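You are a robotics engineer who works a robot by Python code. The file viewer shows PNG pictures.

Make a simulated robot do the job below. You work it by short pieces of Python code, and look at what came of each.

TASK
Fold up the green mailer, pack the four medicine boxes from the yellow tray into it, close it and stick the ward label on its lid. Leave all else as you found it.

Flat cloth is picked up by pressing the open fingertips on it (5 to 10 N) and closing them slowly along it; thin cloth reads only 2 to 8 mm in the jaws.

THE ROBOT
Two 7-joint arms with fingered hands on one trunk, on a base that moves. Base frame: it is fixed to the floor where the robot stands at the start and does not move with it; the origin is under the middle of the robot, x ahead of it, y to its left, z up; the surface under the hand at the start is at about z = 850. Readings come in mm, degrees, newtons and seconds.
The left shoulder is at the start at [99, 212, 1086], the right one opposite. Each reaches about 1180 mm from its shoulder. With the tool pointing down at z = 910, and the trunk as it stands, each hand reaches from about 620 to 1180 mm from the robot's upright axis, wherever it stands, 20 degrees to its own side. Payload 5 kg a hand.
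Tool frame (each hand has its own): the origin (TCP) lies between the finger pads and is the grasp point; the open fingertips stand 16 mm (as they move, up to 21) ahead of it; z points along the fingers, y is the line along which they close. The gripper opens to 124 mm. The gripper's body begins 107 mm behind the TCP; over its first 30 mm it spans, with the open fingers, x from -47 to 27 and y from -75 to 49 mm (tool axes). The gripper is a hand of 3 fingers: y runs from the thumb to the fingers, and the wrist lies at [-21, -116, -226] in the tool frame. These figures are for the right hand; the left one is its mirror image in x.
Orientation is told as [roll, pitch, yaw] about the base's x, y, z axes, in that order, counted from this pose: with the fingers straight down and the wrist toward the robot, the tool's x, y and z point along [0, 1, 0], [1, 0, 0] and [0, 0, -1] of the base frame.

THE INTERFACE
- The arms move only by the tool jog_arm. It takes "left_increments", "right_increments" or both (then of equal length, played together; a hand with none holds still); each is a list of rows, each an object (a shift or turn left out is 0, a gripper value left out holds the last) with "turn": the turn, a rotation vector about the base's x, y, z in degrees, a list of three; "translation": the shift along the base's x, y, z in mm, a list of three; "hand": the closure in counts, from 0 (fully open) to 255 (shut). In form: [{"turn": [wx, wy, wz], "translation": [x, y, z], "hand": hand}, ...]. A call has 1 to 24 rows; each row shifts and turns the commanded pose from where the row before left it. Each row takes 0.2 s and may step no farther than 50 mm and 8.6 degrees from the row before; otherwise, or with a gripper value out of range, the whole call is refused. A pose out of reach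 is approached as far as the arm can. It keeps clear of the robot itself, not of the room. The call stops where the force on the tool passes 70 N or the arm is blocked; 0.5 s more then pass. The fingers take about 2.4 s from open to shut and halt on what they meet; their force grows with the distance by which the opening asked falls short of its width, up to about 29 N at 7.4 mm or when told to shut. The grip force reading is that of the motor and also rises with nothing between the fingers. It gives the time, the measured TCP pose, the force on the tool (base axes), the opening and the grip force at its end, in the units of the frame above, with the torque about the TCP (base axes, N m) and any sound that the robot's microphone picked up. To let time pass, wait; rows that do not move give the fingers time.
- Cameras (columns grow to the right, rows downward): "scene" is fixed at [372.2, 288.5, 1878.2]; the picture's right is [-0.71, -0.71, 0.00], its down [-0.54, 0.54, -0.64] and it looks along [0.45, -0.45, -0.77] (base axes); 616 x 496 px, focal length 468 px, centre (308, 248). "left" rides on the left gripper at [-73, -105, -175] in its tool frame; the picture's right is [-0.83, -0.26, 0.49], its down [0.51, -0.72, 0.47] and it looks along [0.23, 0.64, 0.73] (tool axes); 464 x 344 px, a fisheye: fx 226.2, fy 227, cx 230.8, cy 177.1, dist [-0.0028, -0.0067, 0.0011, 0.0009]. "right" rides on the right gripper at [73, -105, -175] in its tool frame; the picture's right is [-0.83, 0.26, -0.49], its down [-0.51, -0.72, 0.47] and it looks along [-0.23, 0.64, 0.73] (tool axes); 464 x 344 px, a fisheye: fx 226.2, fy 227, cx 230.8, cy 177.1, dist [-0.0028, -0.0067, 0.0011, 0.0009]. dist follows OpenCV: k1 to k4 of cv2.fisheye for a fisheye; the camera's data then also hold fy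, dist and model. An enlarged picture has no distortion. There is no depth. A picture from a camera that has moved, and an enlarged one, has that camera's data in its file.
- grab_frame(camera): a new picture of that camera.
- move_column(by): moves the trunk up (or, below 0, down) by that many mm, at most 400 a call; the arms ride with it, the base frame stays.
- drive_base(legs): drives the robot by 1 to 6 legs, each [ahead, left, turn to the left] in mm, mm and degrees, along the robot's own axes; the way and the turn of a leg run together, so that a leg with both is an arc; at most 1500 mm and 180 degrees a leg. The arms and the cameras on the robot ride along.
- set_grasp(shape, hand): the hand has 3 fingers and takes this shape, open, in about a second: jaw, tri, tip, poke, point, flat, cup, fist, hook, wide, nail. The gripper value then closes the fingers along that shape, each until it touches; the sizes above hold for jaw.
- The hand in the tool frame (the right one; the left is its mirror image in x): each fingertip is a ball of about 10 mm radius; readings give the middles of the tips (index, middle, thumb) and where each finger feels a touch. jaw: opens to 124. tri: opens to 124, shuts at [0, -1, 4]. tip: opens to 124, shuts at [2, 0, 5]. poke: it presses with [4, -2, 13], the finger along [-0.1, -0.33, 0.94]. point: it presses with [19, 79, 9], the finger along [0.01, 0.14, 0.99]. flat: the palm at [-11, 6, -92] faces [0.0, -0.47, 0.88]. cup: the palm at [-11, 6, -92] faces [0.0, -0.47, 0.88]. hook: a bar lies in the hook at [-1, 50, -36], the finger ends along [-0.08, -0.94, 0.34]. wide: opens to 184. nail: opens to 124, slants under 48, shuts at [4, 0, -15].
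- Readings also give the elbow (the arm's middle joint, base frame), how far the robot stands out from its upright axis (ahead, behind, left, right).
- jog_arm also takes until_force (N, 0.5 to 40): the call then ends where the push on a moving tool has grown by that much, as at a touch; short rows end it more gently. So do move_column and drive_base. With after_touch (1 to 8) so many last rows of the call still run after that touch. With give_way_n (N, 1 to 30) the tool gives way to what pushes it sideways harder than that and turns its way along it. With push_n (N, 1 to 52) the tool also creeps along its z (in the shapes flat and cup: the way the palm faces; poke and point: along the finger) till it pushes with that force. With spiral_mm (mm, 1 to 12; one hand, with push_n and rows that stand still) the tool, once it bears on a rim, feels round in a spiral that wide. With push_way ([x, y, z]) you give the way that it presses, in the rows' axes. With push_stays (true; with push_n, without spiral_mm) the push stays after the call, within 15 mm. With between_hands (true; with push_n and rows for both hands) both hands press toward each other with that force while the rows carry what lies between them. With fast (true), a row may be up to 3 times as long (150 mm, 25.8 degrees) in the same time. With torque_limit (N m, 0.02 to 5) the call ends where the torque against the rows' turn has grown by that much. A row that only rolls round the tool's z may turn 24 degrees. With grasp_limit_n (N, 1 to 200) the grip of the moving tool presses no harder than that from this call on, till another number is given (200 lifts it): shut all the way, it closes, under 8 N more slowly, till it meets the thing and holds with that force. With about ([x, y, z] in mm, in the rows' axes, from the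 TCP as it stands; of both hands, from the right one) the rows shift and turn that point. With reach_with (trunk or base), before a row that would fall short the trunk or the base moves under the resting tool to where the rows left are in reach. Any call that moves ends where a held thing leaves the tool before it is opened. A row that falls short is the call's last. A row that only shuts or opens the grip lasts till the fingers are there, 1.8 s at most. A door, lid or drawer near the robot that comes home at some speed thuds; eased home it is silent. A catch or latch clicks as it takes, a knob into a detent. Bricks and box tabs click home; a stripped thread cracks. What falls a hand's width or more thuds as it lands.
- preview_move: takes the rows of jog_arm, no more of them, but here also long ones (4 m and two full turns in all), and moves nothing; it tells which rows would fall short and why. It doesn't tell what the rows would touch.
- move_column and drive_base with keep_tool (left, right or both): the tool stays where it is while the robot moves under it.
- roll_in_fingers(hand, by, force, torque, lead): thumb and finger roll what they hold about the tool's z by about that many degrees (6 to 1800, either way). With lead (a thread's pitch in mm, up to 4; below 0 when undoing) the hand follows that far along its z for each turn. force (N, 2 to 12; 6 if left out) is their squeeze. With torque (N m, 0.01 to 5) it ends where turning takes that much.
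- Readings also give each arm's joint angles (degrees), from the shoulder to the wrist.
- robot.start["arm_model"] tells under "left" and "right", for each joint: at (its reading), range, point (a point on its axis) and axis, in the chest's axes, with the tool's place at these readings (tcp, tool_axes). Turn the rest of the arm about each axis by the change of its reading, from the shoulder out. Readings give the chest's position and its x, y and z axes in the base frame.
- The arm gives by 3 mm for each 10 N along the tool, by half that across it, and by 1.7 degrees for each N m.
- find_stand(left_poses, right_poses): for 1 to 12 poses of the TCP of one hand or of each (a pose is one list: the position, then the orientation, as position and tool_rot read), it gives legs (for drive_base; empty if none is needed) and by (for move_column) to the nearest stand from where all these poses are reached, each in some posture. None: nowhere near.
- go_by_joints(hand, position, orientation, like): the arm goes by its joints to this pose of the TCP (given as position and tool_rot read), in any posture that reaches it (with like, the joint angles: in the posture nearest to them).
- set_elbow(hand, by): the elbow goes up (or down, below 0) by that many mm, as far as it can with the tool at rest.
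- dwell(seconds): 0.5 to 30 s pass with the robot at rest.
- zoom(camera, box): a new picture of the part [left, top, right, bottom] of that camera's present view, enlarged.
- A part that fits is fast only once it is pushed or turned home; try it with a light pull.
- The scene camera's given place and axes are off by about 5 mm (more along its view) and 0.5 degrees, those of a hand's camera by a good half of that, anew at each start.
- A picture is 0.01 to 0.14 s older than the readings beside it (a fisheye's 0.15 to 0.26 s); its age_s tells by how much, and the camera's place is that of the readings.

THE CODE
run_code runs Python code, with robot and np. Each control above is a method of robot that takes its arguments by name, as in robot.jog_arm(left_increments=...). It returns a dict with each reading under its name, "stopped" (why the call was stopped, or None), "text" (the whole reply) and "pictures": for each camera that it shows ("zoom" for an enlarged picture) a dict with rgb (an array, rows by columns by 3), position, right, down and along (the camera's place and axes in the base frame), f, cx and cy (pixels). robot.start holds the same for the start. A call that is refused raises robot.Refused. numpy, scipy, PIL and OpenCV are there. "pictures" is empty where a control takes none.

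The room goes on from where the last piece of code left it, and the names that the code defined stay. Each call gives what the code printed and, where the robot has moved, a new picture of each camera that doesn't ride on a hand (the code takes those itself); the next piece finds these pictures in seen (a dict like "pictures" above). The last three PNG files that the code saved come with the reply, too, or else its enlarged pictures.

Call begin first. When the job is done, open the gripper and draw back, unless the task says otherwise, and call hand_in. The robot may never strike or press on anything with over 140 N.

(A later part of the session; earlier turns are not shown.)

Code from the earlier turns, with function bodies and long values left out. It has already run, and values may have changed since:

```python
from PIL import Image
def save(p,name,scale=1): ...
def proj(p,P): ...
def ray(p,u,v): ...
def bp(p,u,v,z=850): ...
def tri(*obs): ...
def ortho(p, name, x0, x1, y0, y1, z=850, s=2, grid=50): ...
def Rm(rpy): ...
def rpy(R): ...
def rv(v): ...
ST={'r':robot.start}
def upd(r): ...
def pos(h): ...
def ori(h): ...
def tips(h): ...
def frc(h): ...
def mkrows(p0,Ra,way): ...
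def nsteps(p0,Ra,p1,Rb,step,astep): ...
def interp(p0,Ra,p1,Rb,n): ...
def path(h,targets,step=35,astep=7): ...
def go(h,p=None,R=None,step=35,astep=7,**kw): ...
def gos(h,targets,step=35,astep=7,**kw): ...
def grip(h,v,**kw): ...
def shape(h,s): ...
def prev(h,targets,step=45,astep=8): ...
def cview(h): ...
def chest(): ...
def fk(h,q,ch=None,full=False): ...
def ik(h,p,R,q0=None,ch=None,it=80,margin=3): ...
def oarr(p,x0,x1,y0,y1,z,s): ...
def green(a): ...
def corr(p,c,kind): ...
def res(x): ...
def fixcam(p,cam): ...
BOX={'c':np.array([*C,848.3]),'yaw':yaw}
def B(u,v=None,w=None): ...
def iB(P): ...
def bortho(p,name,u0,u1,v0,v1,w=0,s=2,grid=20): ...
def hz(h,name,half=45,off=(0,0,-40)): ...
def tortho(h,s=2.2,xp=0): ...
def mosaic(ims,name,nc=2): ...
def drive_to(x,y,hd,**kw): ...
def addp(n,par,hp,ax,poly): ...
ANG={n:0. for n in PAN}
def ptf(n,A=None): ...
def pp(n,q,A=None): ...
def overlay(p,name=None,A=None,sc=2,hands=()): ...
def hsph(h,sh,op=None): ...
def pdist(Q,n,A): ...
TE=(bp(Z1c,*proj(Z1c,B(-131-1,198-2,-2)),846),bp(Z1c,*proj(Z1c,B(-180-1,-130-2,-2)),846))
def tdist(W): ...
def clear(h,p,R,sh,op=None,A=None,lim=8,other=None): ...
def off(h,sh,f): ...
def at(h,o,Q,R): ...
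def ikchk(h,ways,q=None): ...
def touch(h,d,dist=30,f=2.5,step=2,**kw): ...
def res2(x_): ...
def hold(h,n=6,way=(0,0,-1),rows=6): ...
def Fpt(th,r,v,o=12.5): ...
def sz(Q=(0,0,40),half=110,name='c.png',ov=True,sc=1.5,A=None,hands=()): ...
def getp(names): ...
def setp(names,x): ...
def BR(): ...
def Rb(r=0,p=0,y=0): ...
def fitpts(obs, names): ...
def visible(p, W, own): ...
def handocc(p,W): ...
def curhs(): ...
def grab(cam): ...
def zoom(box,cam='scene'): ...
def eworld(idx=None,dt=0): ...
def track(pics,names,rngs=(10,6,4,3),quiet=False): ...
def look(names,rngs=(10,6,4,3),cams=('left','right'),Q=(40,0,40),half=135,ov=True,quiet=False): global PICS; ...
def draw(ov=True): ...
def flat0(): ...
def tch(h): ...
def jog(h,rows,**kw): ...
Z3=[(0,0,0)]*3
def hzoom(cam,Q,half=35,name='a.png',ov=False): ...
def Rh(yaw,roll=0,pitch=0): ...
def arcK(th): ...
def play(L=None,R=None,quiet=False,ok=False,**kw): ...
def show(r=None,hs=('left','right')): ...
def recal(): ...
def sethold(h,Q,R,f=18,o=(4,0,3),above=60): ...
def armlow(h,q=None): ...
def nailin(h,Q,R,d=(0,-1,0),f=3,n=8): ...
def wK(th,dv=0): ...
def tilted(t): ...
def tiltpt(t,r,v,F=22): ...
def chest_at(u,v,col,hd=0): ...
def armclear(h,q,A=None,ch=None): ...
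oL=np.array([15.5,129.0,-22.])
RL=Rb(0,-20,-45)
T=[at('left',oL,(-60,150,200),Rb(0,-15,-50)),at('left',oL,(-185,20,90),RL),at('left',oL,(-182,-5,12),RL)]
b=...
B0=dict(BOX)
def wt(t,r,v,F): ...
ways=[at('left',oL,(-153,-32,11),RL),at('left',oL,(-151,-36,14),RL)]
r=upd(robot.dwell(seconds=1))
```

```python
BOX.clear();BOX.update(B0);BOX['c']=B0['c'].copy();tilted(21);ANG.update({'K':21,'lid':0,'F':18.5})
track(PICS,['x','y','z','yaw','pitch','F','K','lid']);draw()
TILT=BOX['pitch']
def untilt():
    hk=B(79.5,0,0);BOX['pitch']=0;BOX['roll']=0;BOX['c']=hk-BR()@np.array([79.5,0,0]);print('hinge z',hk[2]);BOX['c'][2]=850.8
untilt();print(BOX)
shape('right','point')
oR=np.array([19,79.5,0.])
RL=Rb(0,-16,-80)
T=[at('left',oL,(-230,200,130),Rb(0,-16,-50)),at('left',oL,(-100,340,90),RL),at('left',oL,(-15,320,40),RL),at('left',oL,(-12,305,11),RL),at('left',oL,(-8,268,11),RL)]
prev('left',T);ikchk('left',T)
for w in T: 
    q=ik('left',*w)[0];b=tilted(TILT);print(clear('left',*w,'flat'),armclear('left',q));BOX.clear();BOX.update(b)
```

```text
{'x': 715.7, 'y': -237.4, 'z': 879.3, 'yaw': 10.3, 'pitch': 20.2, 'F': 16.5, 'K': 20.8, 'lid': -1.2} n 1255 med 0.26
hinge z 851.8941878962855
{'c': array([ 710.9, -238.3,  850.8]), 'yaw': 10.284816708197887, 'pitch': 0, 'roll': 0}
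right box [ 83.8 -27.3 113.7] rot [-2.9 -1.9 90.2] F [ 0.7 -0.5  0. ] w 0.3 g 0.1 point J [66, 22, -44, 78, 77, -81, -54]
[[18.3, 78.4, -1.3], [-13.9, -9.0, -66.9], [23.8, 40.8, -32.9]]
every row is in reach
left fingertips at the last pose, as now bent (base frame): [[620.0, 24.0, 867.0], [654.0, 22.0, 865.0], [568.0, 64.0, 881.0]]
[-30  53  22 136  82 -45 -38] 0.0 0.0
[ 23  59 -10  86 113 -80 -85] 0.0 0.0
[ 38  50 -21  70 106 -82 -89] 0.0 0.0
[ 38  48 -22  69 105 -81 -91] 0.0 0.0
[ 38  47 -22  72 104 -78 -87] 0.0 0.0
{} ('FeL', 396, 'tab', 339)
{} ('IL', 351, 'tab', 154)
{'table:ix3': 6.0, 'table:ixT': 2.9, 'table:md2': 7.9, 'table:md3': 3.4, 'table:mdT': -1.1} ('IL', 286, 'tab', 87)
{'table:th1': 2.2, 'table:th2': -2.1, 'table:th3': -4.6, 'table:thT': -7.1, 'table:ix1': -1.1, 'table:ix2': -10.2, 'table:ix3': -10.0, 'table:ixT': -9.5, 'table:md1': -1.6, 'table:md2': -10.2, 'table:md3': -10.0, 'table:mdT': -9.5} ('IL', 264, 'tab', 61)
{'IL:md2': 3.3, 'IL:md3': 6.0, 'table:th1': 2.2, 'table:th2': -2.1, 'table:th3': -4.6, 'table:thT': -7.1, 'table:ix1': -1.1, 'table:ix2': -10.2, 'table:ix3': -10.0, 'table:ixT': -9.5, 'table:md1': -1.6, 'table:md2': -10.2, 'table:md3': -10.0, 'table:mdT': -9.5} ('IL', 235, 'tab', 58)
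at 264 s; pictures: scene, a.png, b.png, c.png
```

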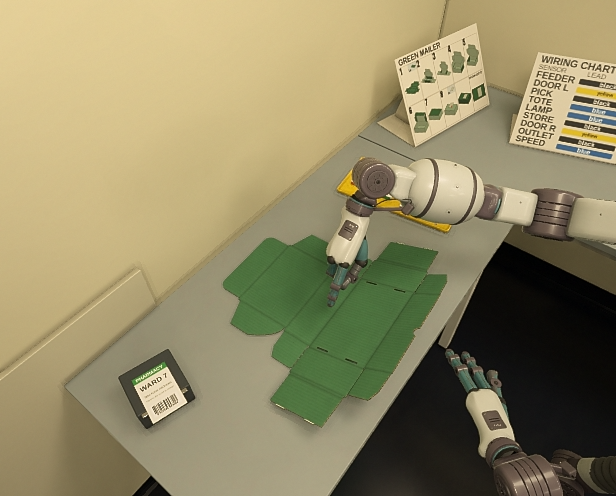

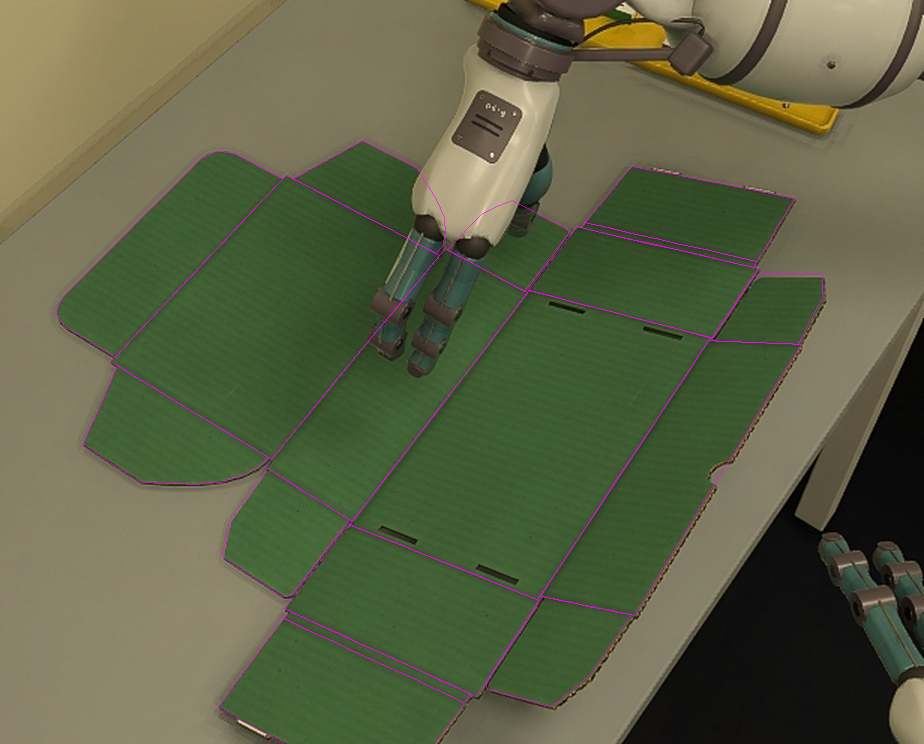

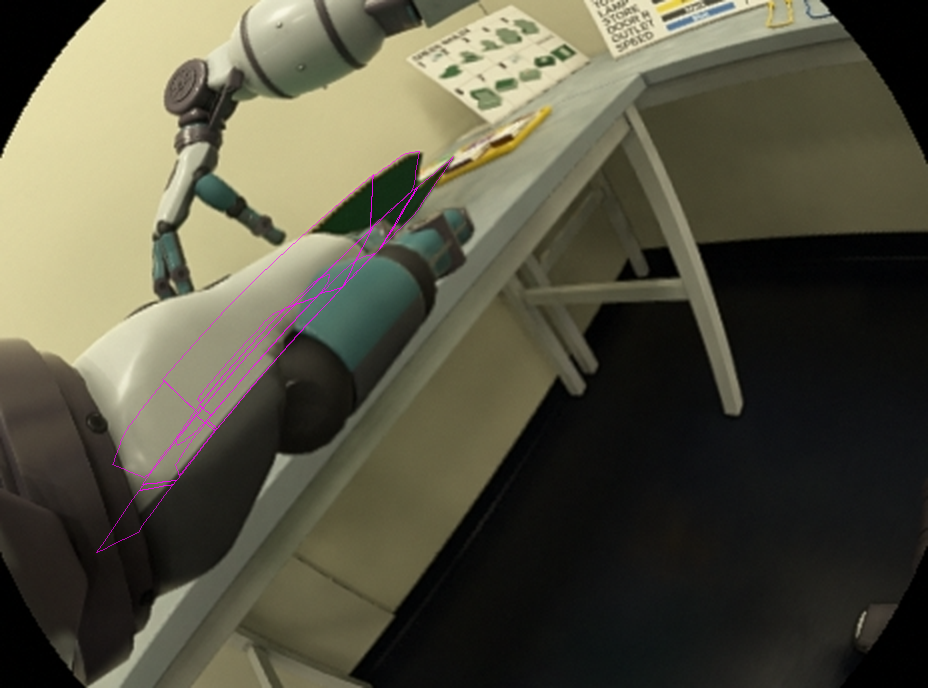

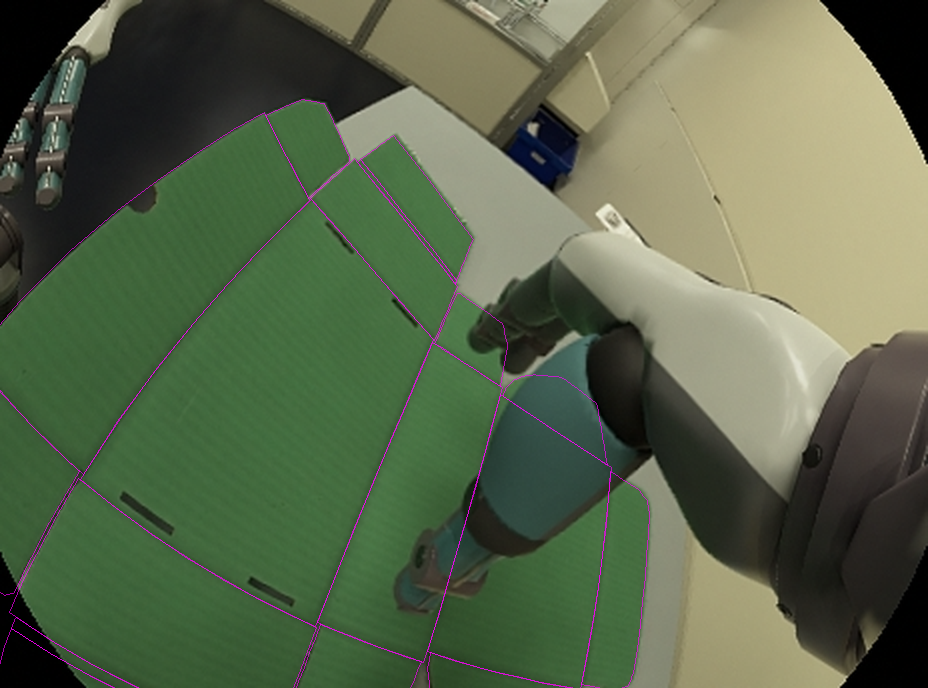

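```python
def tdist(W):
    e=TE[1]-TE[0];nrm=np.array([e[1],-e[0],0]);nrm/=np.linalg.norm(nrm)
    if nrm[0]>0: nrm=-nrm
    o=(W-TE[0])@nrm;dz=W[:,2]-848.8;dz=np.where(dz<0,np.minimum(0,dz+30)*-1,dz)
    return np.hypot(np.maximum(o,0),dz)
RL=Rb(0,-18,-80)
T=[at('left',oL,(-250,200,130),Rb(0,-16,-50)),at('left',oL,(-100,350,90),RL),at('left',oL,(-15,325,40),RL),at('left',oL,(-12,310,12),RL)]
gos('left',T);print(iB(tips('left')),armlow('left'))
go('left',*at('left',oL,(-5,272,12),RL),step=8);print(tch('left'))
RP=Rb(0,8,65)
T=[at('right',oR,(20,120,130),RP),at('right',oR,(2,180,70),RP),at('right',oR,(2,180,42),RP)]
ikchk('right',T);print(clear('right',*at('right',oR,(0,180,11),RP),'point',A={'K':21},other=('left',pos('left'),ori('left'),'flat',None)))
gos('right',T)
go('right',*at('right',oR,(-3,180,16),RP),step=3);print(tch('right'),tch('left'))
jog('right',Z3*3,push_n=13,push_way=[0,0,-1])
ANG.update({'IL':8,'PL':8})
look(['x','y','yaw','F','K','lid','IL','SL'],Q=(40,60,40))
```

```text
left box [-48.8 422.  -47.5] rot [  0.  -17.7 -79.8] F [-0.1  0.3  0. ] w 0.0 g 0.0 flat J [38, 47, -20, 67, 106, -82, -92]
[[-47.3 316.   16.9]
 [-13.5 309.2  15.5]
 [-91.6 365.8  28.8]] [[-491.8  539.4  204. ]
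 [-356.8  578.5  165.3]
 [ -59.4  602.7  130.9]]
left box [-39.6 383.4 -50.1] rot [  0.  -18.4 -80. ] F [ 0.1 -0.1 -1.7] w 0.0 g 0.0 flat J [38, 46, -22, 70, 106, -79, -90]
None
[ 74  25 -62  95  66 -76  -5] 0.0 0.0
[ 74  21 -71  93  62 -69   0] 0.0 0.0
[ 74  22 -73  91  62 -66   0] 0.0 0.0
{'SL:ixT': 2.4, 'table:ixT': 4.4}
right box [-16.1 102.5  54.2] rot [ 0.2  8.1 64.8] F [ 0.5 -0.1  0.7] w 118.9 g 0.1 point J [61, 16, -55, 91, 51, -78, -8]
right box [-16.8  99.   27.6] rot [-0.2  8.1 65.2] F [-0.5 -0.9  0.9] w 0.1 g 0.1 point J [60, 16, -55, 90, 50, -76, -10]
[array([ -2.6, 183.5,   8.5]), None, None] [array([-40.5, 287.2,  31. ]), None, None]
[-18.  101.2  18.2] F [ 0.2 -1.1  8.5] tch [array([ -0.1, 184.7,   2.7]), None, None] 
{'x': 710.8, 'y': -238.0, 'yaw': 9.8, 'F': 18.7, 'K': 21.0, 'lid': -1.9, 'IL': 14.2, 'SL': 1.3} n 923 med 0.31
at 278 s; pictures: scene, a.png, b.png, c.png
```

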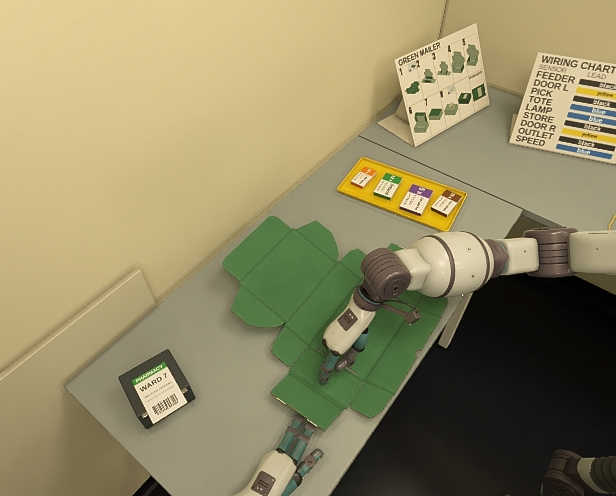

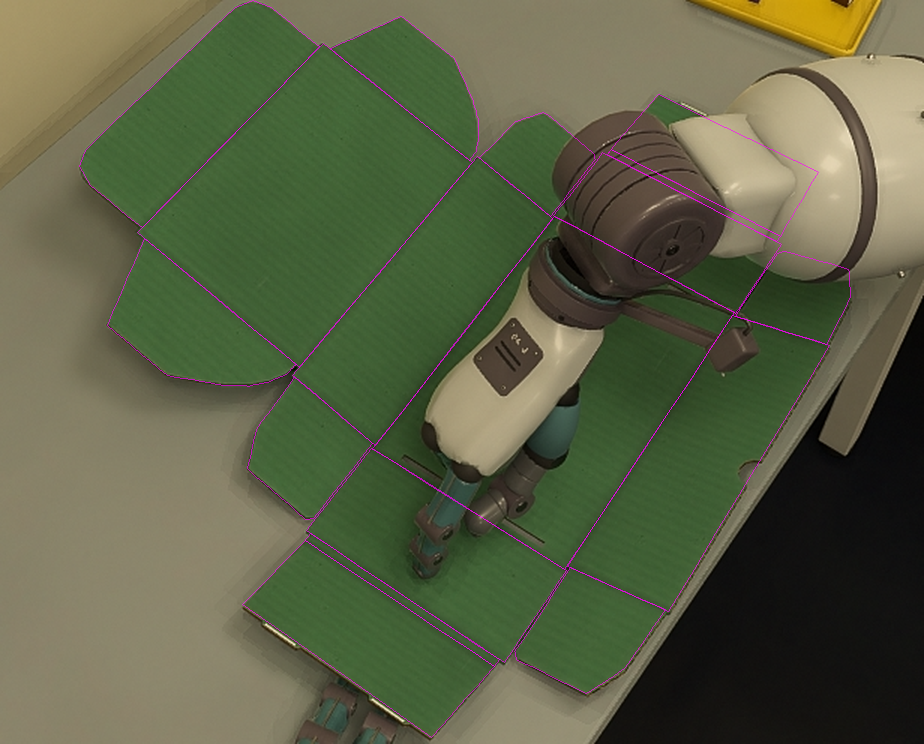

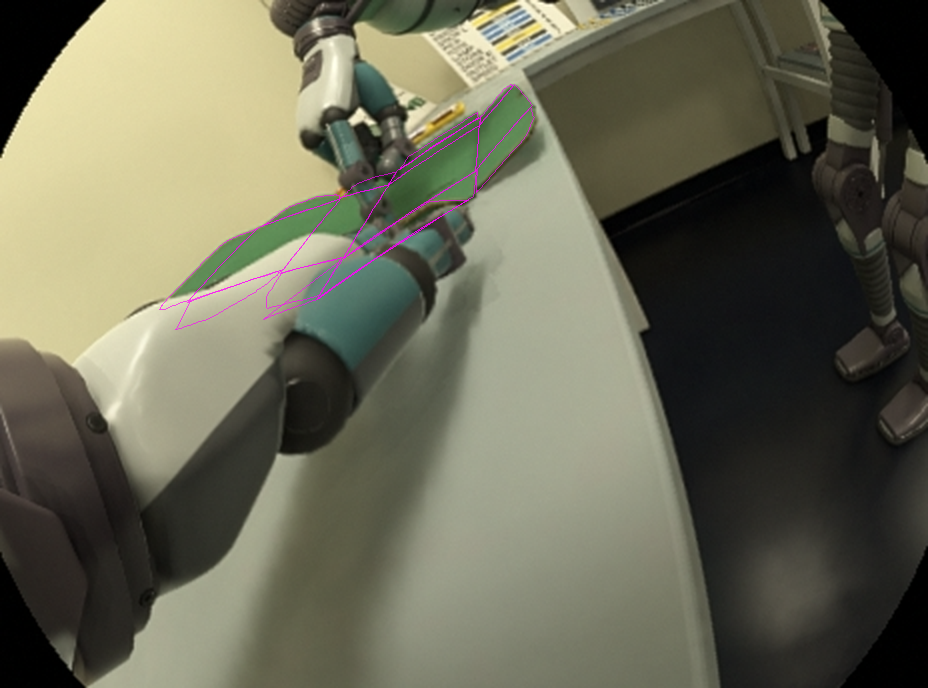

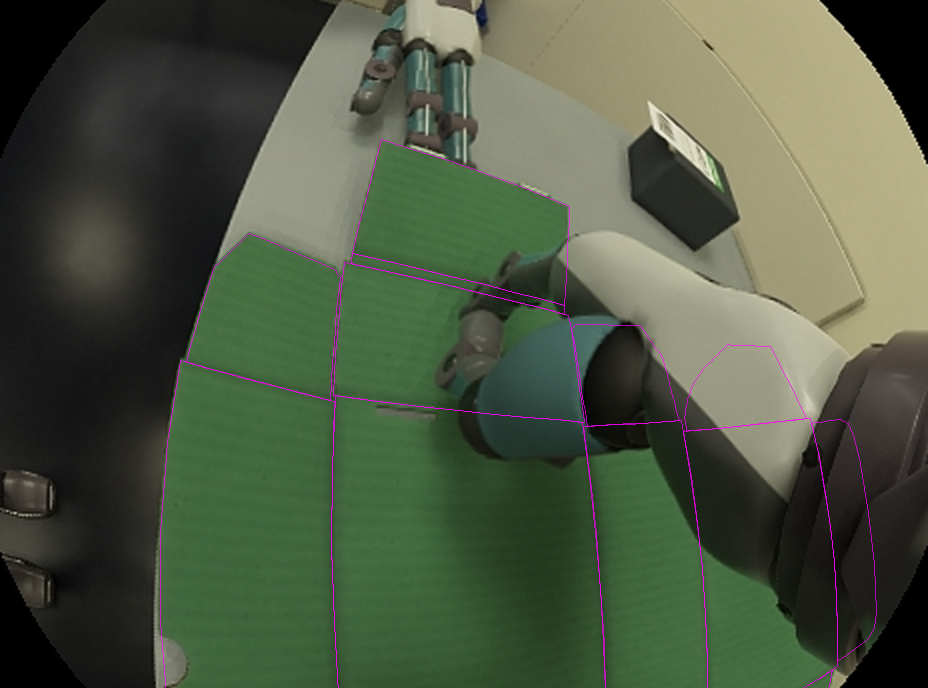

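```python
jog('right',Z3*2,push_n=14,push_way=[0,0,-1])
def Ipt(s,ph,r,u,o=13.5,v0=208):
    t=np.radians(ph);return np.array([u,s*(v0+r*np.cos(t)+o*np.sin(t)),r*np.sin(t)-o*np.cos(t)])
ways=[at('left',oL,Ipt(1,ph,np.interp(ph,[20,45],[65,60]),0),Rb(0,np.interp(ph,[20,45],[-18,-24]),-78)) for ph in np.arange(24,73,4)]
play(L=ways)
r=upd(robot.dwell(seconds=1));print(np.array(r['left_mean force'])@BR(),np.array(r['right_mean force'])@BR())
ANG.update({'IL':36,'PL':36});look(['x','y','yaw','IL','PL','SL'],Q=(0,200,40),half=50)
Image.open('a.png').save('d.png')
play(L=ways[::-1][:9]+[at('left',oL,(0,300,25),Rb(0,-20,-78)),at('left',oL,(0,325,30),Rb(0,-20,-78))])
ANG.update({'IL':18,'PL':18});look(['x','y','yaw','IL','PL','SL'],Q=(0,200,40),half=50,rngs=(20,12,8,5,3));Image.open('d.png').save('b.png')
```

```text
[-18.4 101.1  17.9] F [ 0.3 -2.  13. ] tch [array([ -0.6, 185.3,   1.7]), None, None] 
left box [-37.8 342.1 -19.3] rot [  0.  -24.5 -78.4] F [-1.4  2.3  0. ] w 0.0 g 0.0 flat J [37, 44, -19, 73, 109, -78, -87]
[-0.3  1.4 -0.5] [-0.4 -2.6 13.3]
{'x': 711.7, 'y': -240.0, 'yaw': 9.8, 'IL': 32.9, 'PL': 35.9, 'SL': 1.3} n 511 med 0.45
left box [-39.5 432.4 -34.8] rot [ -0.2 -19.9 -77.9] F [-0.2  0.2 -0.5] w 0.0 g 0.1 flat J [40, 47, -20, 64, 108, -83, -93]
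{'x': 711.0, 'y': -238.5, 'yaw': 9.7, 'IL': 16.7, 'PL': 21.2, 'SL': 0.8} n 537 med 0.37
at 288 s; pictures: scene, a.png, c.png, b.png
```

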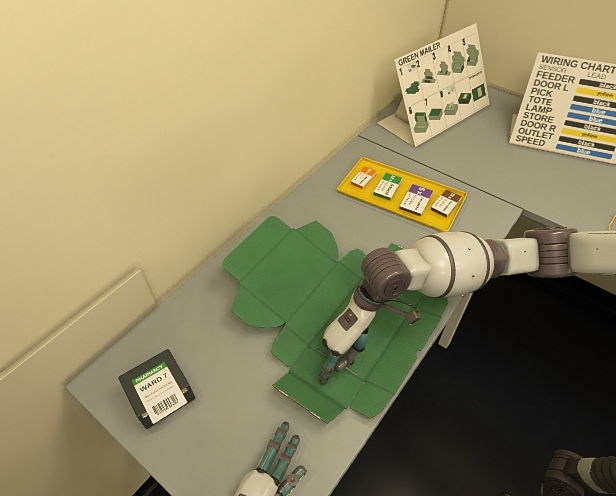

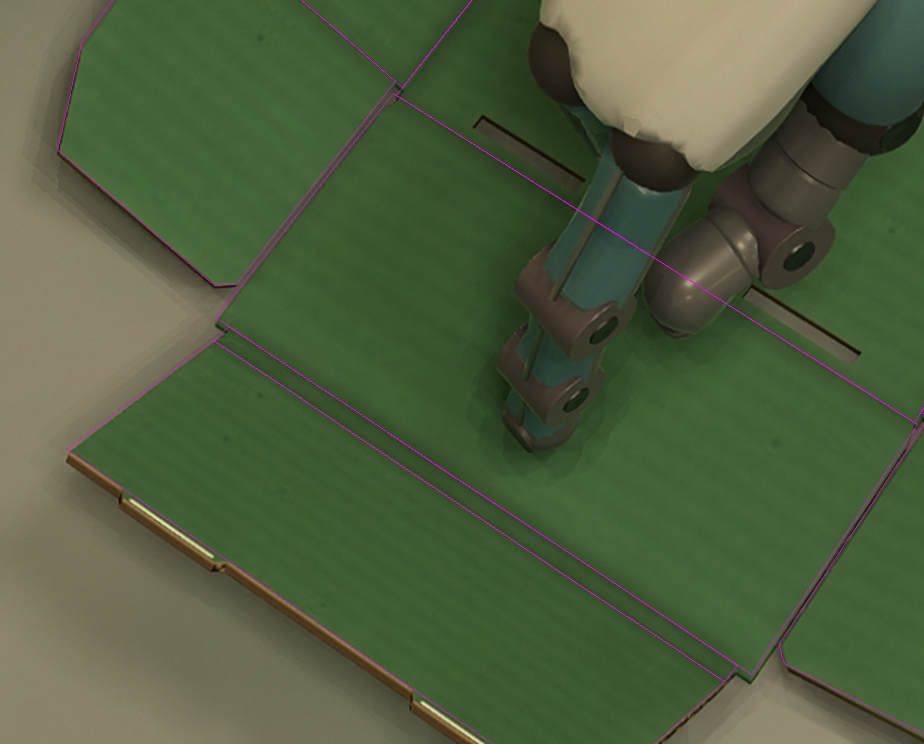

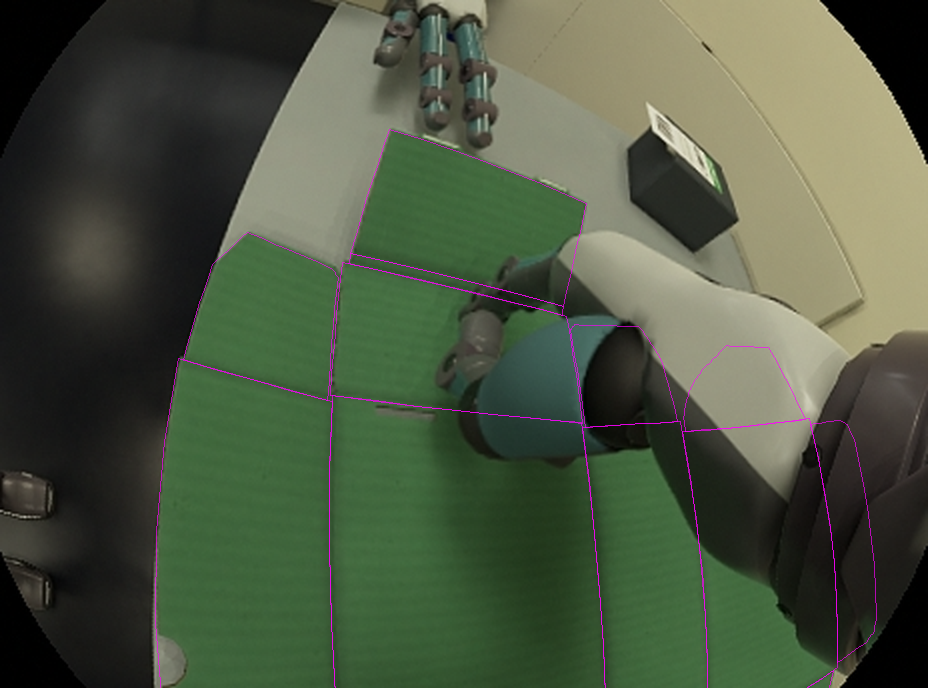

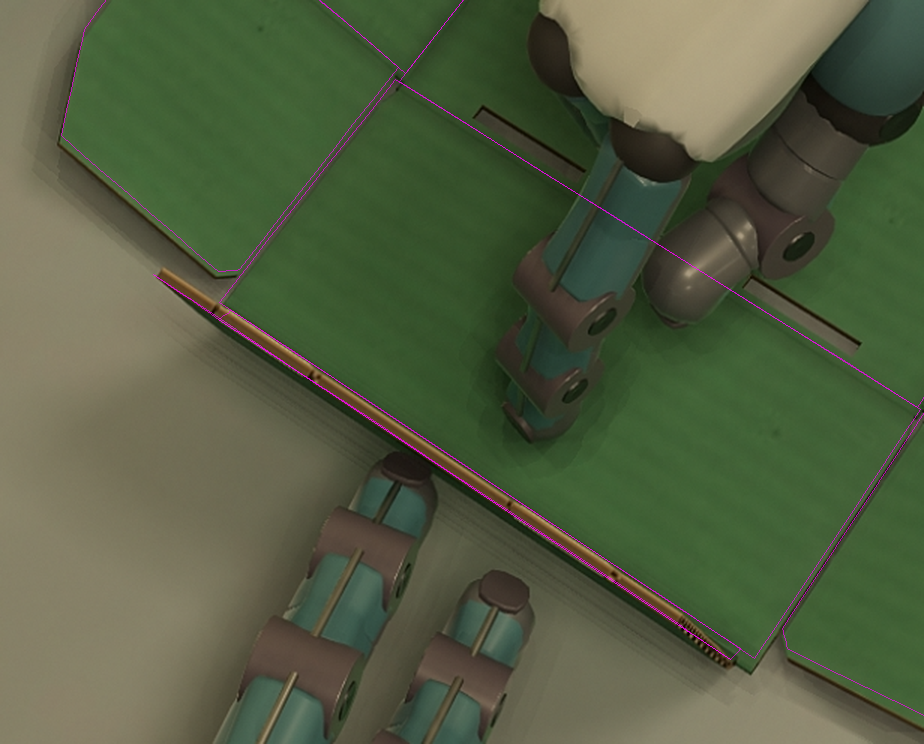

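```python
jog('right',[(0,0,3)]*4+[(1,0,5)]*6+[(0,0,20)]*3)
play(L=path('left',[at('left',oL,(-20,340,120),Rb(0,-15,-70)),at('left',oL,(-20,250,200),Rb(0,0,-50))]),R=path('right',[at('right',oR,(-50,-250,200),Rb(0,0,55))]))
shape('left','point');shape('right','flat')
B0=dict(BOX);B0['c']=BOX['c'].copy();tilted(20);ANG['K']=21
look(['x','y','z','yaw','pitch','F','K','lid','IL'],Q=(40,-40,40),half=150)
```

```text
[-13.2  99.3 112.1] F [0.1 0.4 0.2] tch None 
left box [-114.8  337.1  179.3] rot [  0.4  -0.1 -49.8] F [-0.2 -0.4 -0.1] w 0.0 g 0.1 flat J [35, 69, -20, 116, 85, -65, -21]
right box [ -77.9 -325.8  201.7] rot [ 0.1  0.  54.9] F [ 0.4  0.6 -0.1] w 0.0 g 0.0 point J [43, 61, -21, 114, 83, -74, -20]
left box [-114.8  337.1  179.6] rot [  0.4  -0.1 -49.8] F [-0.1 -0.2 -0.5] w 0.0 g 0.1 point J [35, 69, -20, 116, 85, -65, -21]
[[-18.0, 78.4, 0.1], [14.3, -9.4, -66.7], [-25.6, 51.3, -26.7]]
right box [ -77.9 -325.7  201.8] rot [ 0.1 -0.1 54.9] F [ 0.2 -0.4 -0.3] w 0.0 g 0.1 flat J [43, 61, -21, 114, 83, -74, -20]
[[15.3, 118.1, -28.5], [-14.7, 127.6, -19.1], [52.5, 67.6, -57.9]]
{'x': 714.4, 'y': -239.0, 'z': 876.0, 'yaw': 9.9, 'pitch': 18.4, 'F': 29.7, 'K': 38.4, 'lid': -28.7, 'IL': 9.6} n 885 med 0.27
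at 297 s; pictures: scene, a.png, b.png, c.png
```

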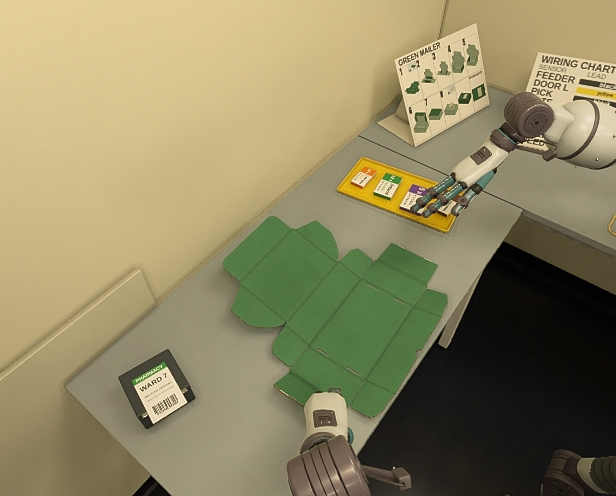

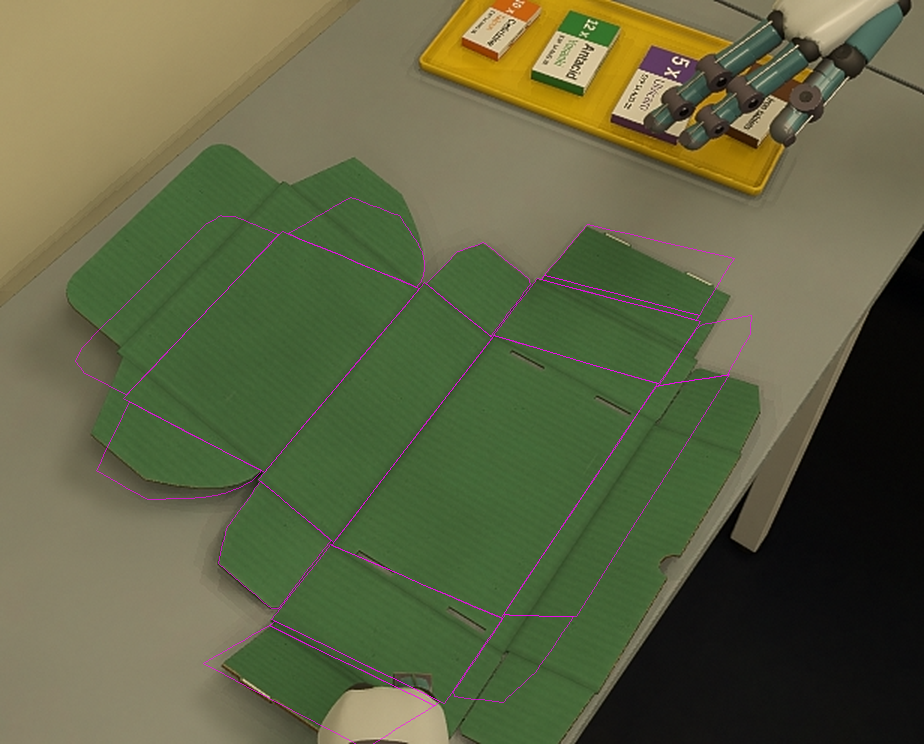

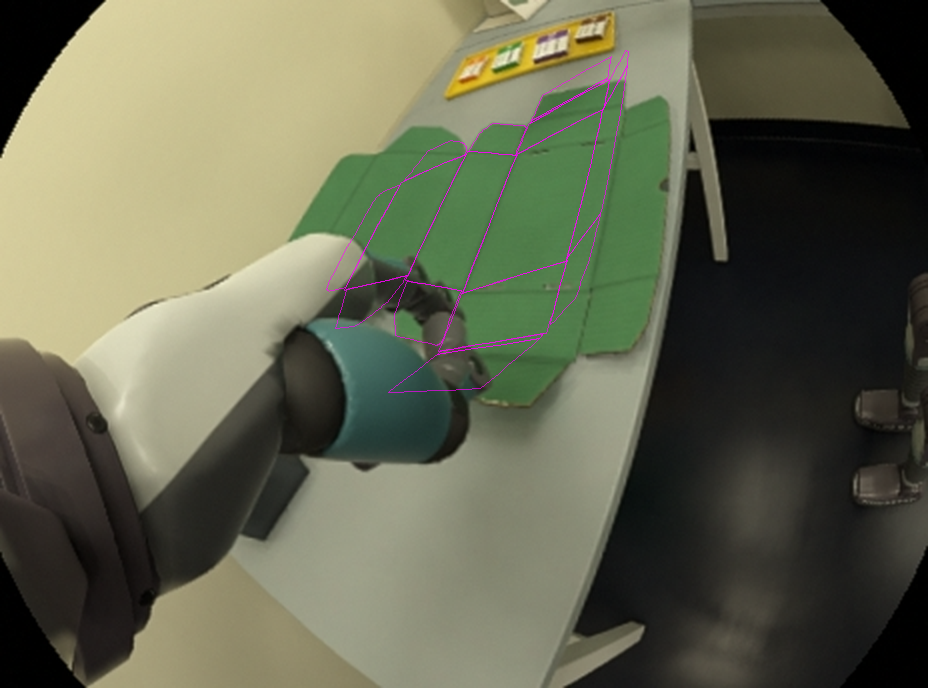

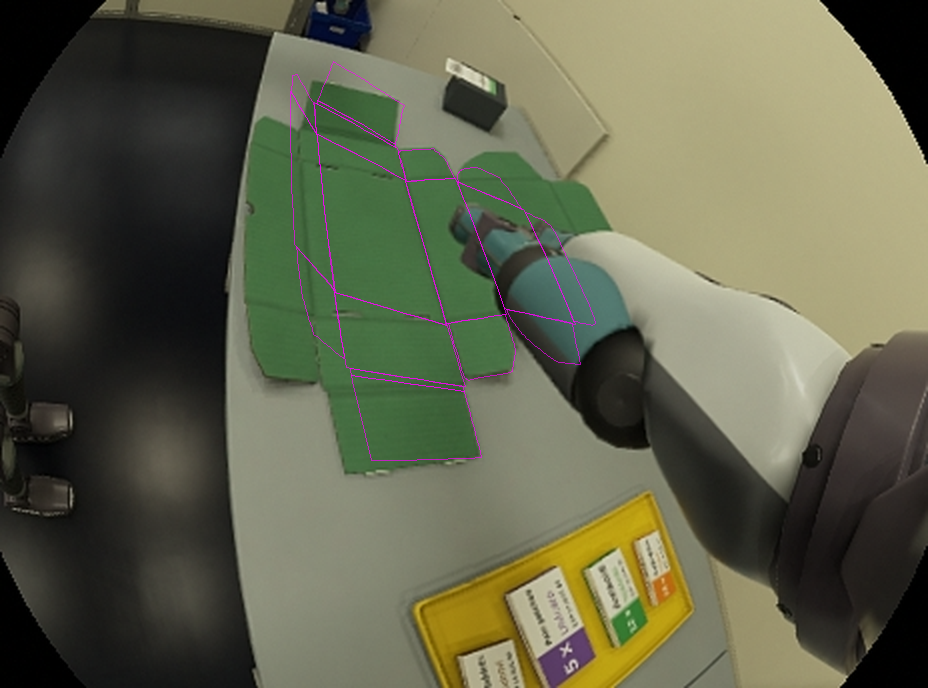

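```python
BOX.clear();BOX.update(B0);BOX['c']=B0['c'].copy();ANG.update({'K':21,'lid':-2,'F':18.5,'IL':17,'PL':21})
track(PICS,['x','y','yaw','F','K','lid','IL'])
oLp=np.array([-19,79.5,0.]);RPl=Rb(0,8,-40)
gos('left',[at('left',oLp,(150,0,140),RPl),at('left',oLp,(180,0,62),RPl)])
go('left',*at('left',oLp,(190,0,13),RPl),step=3);print(tch('left'))
go('left',*at('left',oLp,(186,0,45),RPl),step=4,quiet=True)
go('left',*at('left',oLp,(120,0,150),RPl),quiet=True)
B0=dict(BOX);B0['c']=BOX['c'].copy();tilted(20);ANG['K']=21
look(['x','y','z','yaw','pitch','F','K','lid'],Q=(40,-40,40),half=150)
```

```text
{'x': 711.1, 'y': -238.5, 'yaw': 9.9, 'F': 17.8, 'K': 21.4, 'lid': -2.7, 'IL': 18.5} n 1942 med 0.26
left box [133.4  67.5  72.6] rot [ -0.2   7.9 -40.3] F [ 0.3 -0.1  0.4] w 119.0 g 0.0 point J [65, 23, -46, 78, 52, -74, -6]
left box [141.2  64.1  24.3] rot [ -0.1   8.  -39.9] F [ 0.1 -0.4  0.2] w 119.0 g 0.2 point J [64, 22, -47, 73, 51, -70, -8]
None
{'x': 716.7, 'y': -237.6, 'z': 877.6, 'yaw': 9.9, 'pitch': 19.9, 'F': 16.6, 'K': 20.1, 'lid': -0.1} n 1629 med 0.26
at 309 s; pictures: scene, a.png, b.png, c.png
```

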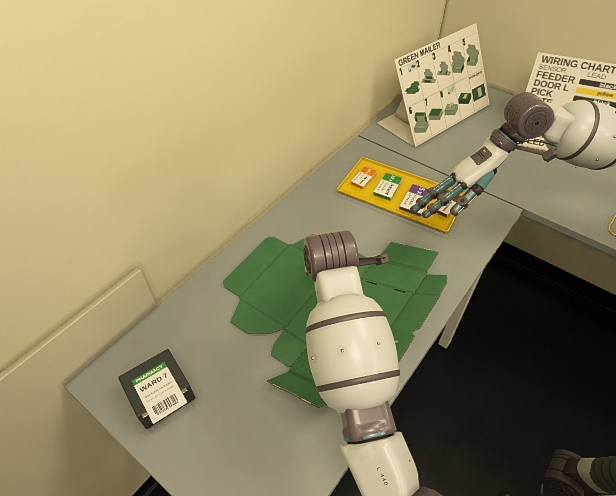

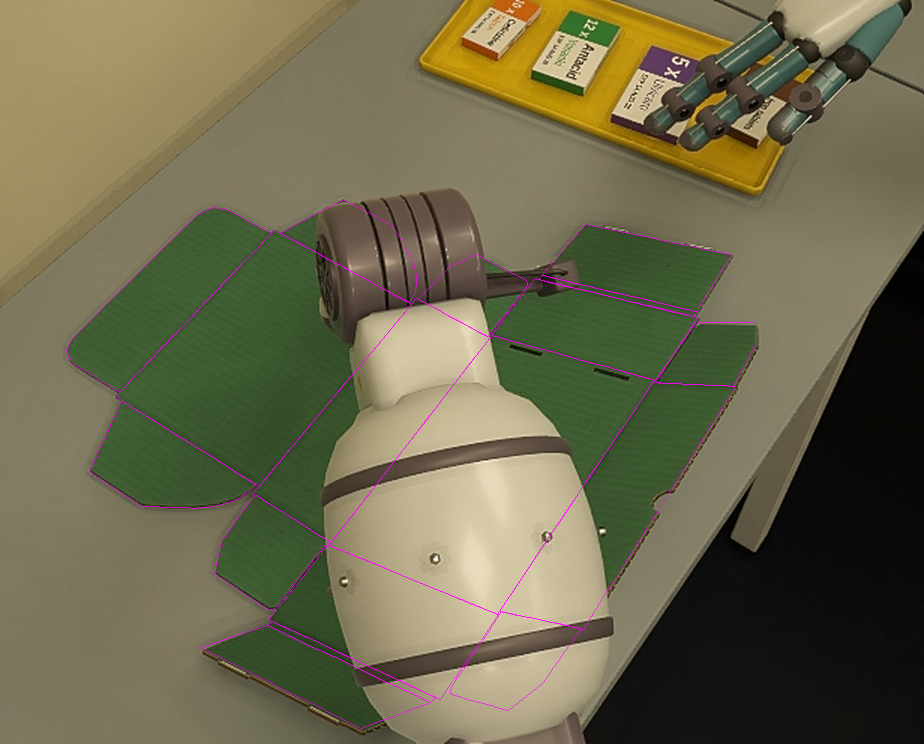

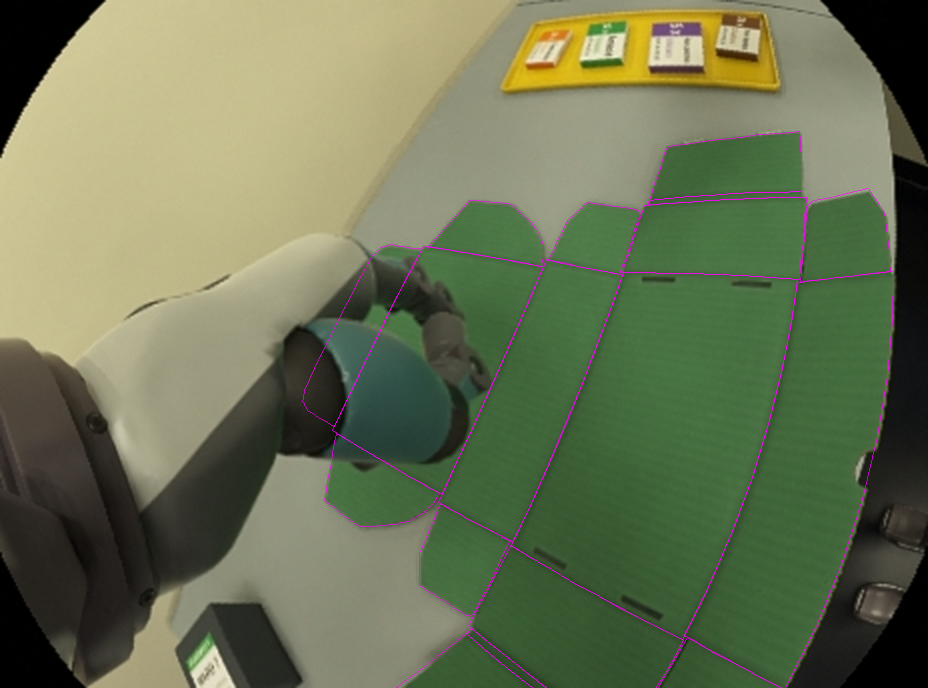

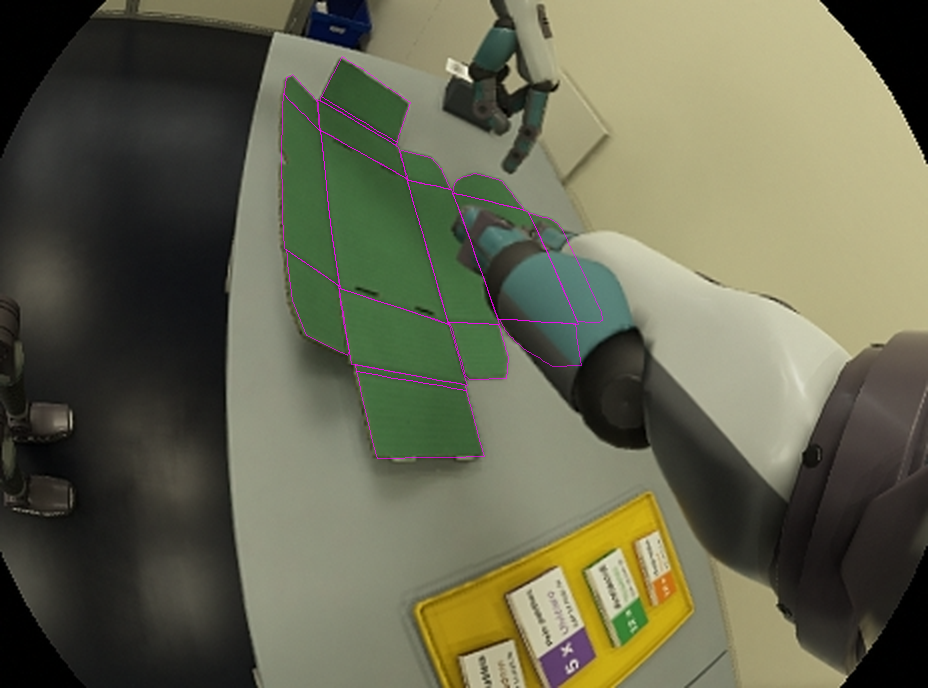

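```python
untilt()
oRf=np.array([-15.2,128,-20.5])
RR=Rb(0,-17,62)
T=[at('right',oRf,(-20,-325,90),RR),at('right',oRf,(-18,-312,30),RR),at('right',oRf,(-16,-305,12),RR),at('right',oRf,(-4,-274,12),RR)]
ikchk('right',T);q=ik('right',*T[2])[0];print(armlow('right',q));S,N=hsph('right','flat');Q=iB(T[2][0]+S[:,:3]@RR.T)
print([(n,q_.round(),s) for n,q_,s in zip(N,Q,S[:,3]) if q_[1]<-385 and q_[2]-s<50 and q_[0]+s>-60])
gos('right',T[:3]);go('right',*T[3],step=8);print(iB(tips('right')),tch('right'))
RP=Rb(0,8,-60)
T=[at('left',oLp,(20,-120,130),RP),at('left',oLp,(2,-180,70),RP),at('left',oLp,(2,-180,42),RP)]
gos('left',T)
go('left',*at('left',oLp,(-3,-180,16),RP),step=3);print(tch('right'),tch('left'))
jog('left',Z3*4,push_n=14,push_way=[0,0,-1])
ANG.update({'IR':12,'PR':12})
look(['x','y','yaw','F','K','lid','IR','SR'],Q=(0,-150,40),half=80)
```

```text
hinge z 850.6306327013558
[ 17  55  -5  96 102 -62 -65] 0.0 0.0
[ 17  49  -5  92  98 -63 -69] 0.0 0.0
[ 17  46  -5  90  96 -64 -70] 0.0 0.0
[ 19  44  -7  91  93 -63 -67] 0.0 0.0
[[-589.3 -582.9  174.1]
 [-446.9 -595.8  145.8]
 [-148.2 -566.7  136.8]]
[('md1', array([ -64., -397.,   60.]), np.float64(12.0)), ('palm', array([ -77., -430.,   65.]), np.float64(18.75)), ('palm', array([ -67., -411.,   61.]), np.float64(17.0))]
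right box [ -84.4 -400.7  -44.1] rot [  0.2 -17.3  62.3] F [-0.3  0.5 -0.1] w 0.0 g 0.1 flat J [19, 52, -12, 90, 102, -58, -71]
right box [ -73.  -370.   -45.8] rot [ -0.3 -16.9  61.9] F [-0.5 -0.5  0.8] w 0.0 g 0.0 flat J [21, 51, -15, 91, 99, -56, -68]
[[ -37.4 -269.4   17.5]
 [  -4.3 -272.2   15.1]
 [ -94.9 -303.    29.3]] None
left box [ -21.4 -102.1   56.1] rot [  0.2   8.3 -59.6] F [ 0.1  0.3 -1.2] w 119.0 g 0.1 point J [60, 18, -55, 95, 50, -78, -4]
left box [ -25.8 -102.7   26.7] rot [ -0.5   8.1 -60.3] F [-0.   0.4  0.8] w 0.1 g 0.1 point J [58, 18, -55, 94, 50, -76, -6]
[None, array([  -8. , -275.4,   27.8]), None] [array([  -5.5, -185.4,    7. ]), None, None]
[ -27.1 -104.7   19. ] F [-0.6  2.7 10.5] tch [array([   1.1, -185. ,    2.7]), None, None] 
{'x': 711.2, 'y': -229.5, 'yaw': 10.1, 'F': 18.2, 'K': 22.0, 'lid': -3.2, 'IR': 5.9, 'SR': 1.9} n 691 med 0.22
at 320 s; pictures: scene, a.png, b.png, c.png
```

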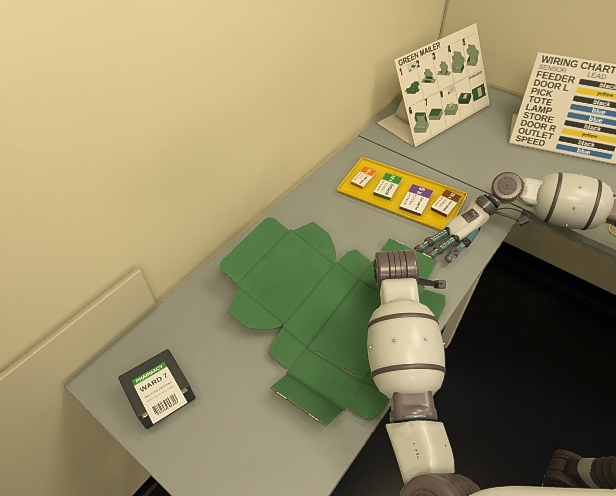

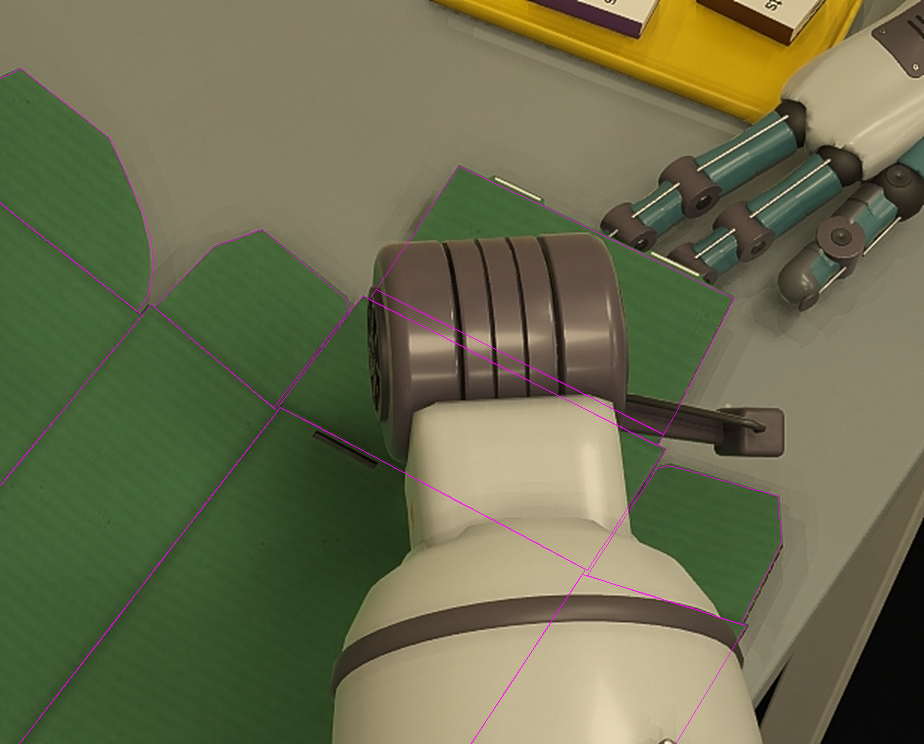

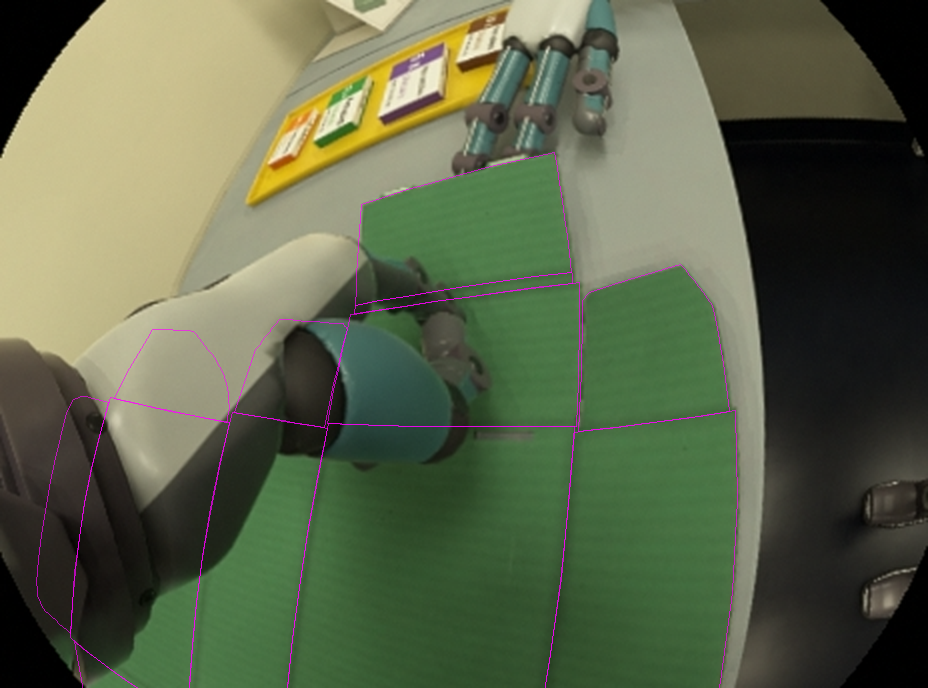

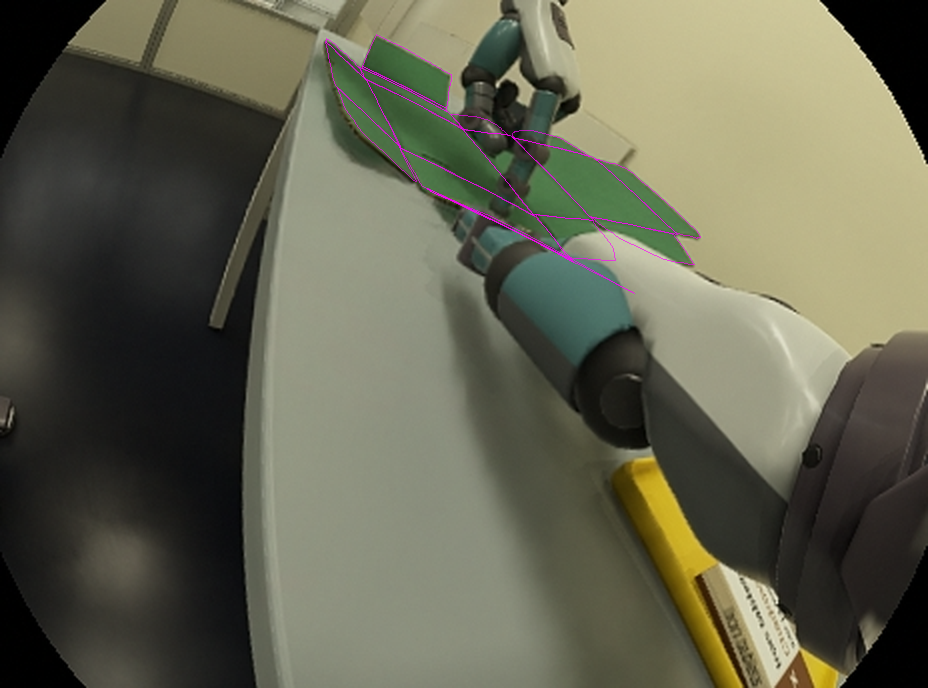

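```python
jog('left',Z3*2,push_n=14,push_way=[0,0,-1])
ways=[at('right',oRf,Ipt(-1,ph,np.interp(ph,[20,45],[66,60]),np.interp(ph,[20,45],[0,14])),Rb(0,np.interp(ph,[20,45],[-17,-22]),64)) for ph in np.arange(22,68,4)]
play(R=ways)
play(R=ways[::-1][:8]+[at('right',oRf,(10,-300,28),Rb(0,-17,62)),at('right',oRf,(10,-320,50),Rb(0,-15,62)),at('right',oRf,(5,-320,90),Rb(0,-12,62)),at('right',oRf,(0,-320,130),Rb(0,-9,62))])
jog('left',[(0,0,3)]*3+[(0,0,10)]+[(0,0,30)]*3)
ANG.update({'IR':17,'PR':20,'SR':0})
go('left',*at('left',oLp,(-20,220,220),Rb(0,0,-30)),quiet=True)
look(['x','y','yaw','F','K','lid','IR','SR','IL','SL'],Q=(40,-20,40),half=150)
```

```text
[ -27.  -111.5   18.2] F [-1.5  4.2 13.2] tch [array([  -0. , -193.3,    2. ]), None, None] 
right box [ -48.4 -338.6  -17.3] rot [  0.3 -21.8  63.7] F [ 0.1 -1.6 -1.1] w 0.0 g 0.1 flat J [25, 47, -16, 90, 101, -58, -68]
right box [ -69.5 -420.1   89.4] rot [-0.1 -9.1 62.4] F [ 0.6 -1.2  0.2] w 0.0 g 0.0 flat J [28, 61, -14, 99, 98, -64, -53]
[ -27.5 -109.8  120.8] F [ 0.  -0.5  0.4] tch None 
{'x': 712.6, 'y': -231.8, 'yaw': 10.0, 'F': 17.5, 'K': 20.6, 'lid': -2.1, 'IR': 20.6, 'SR': -1.7, 'IL': 18.7, 'SL': -0.2} n 1845 med 0.26
at 333 s; pictures: scene, a.png, b.png, c.png
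```

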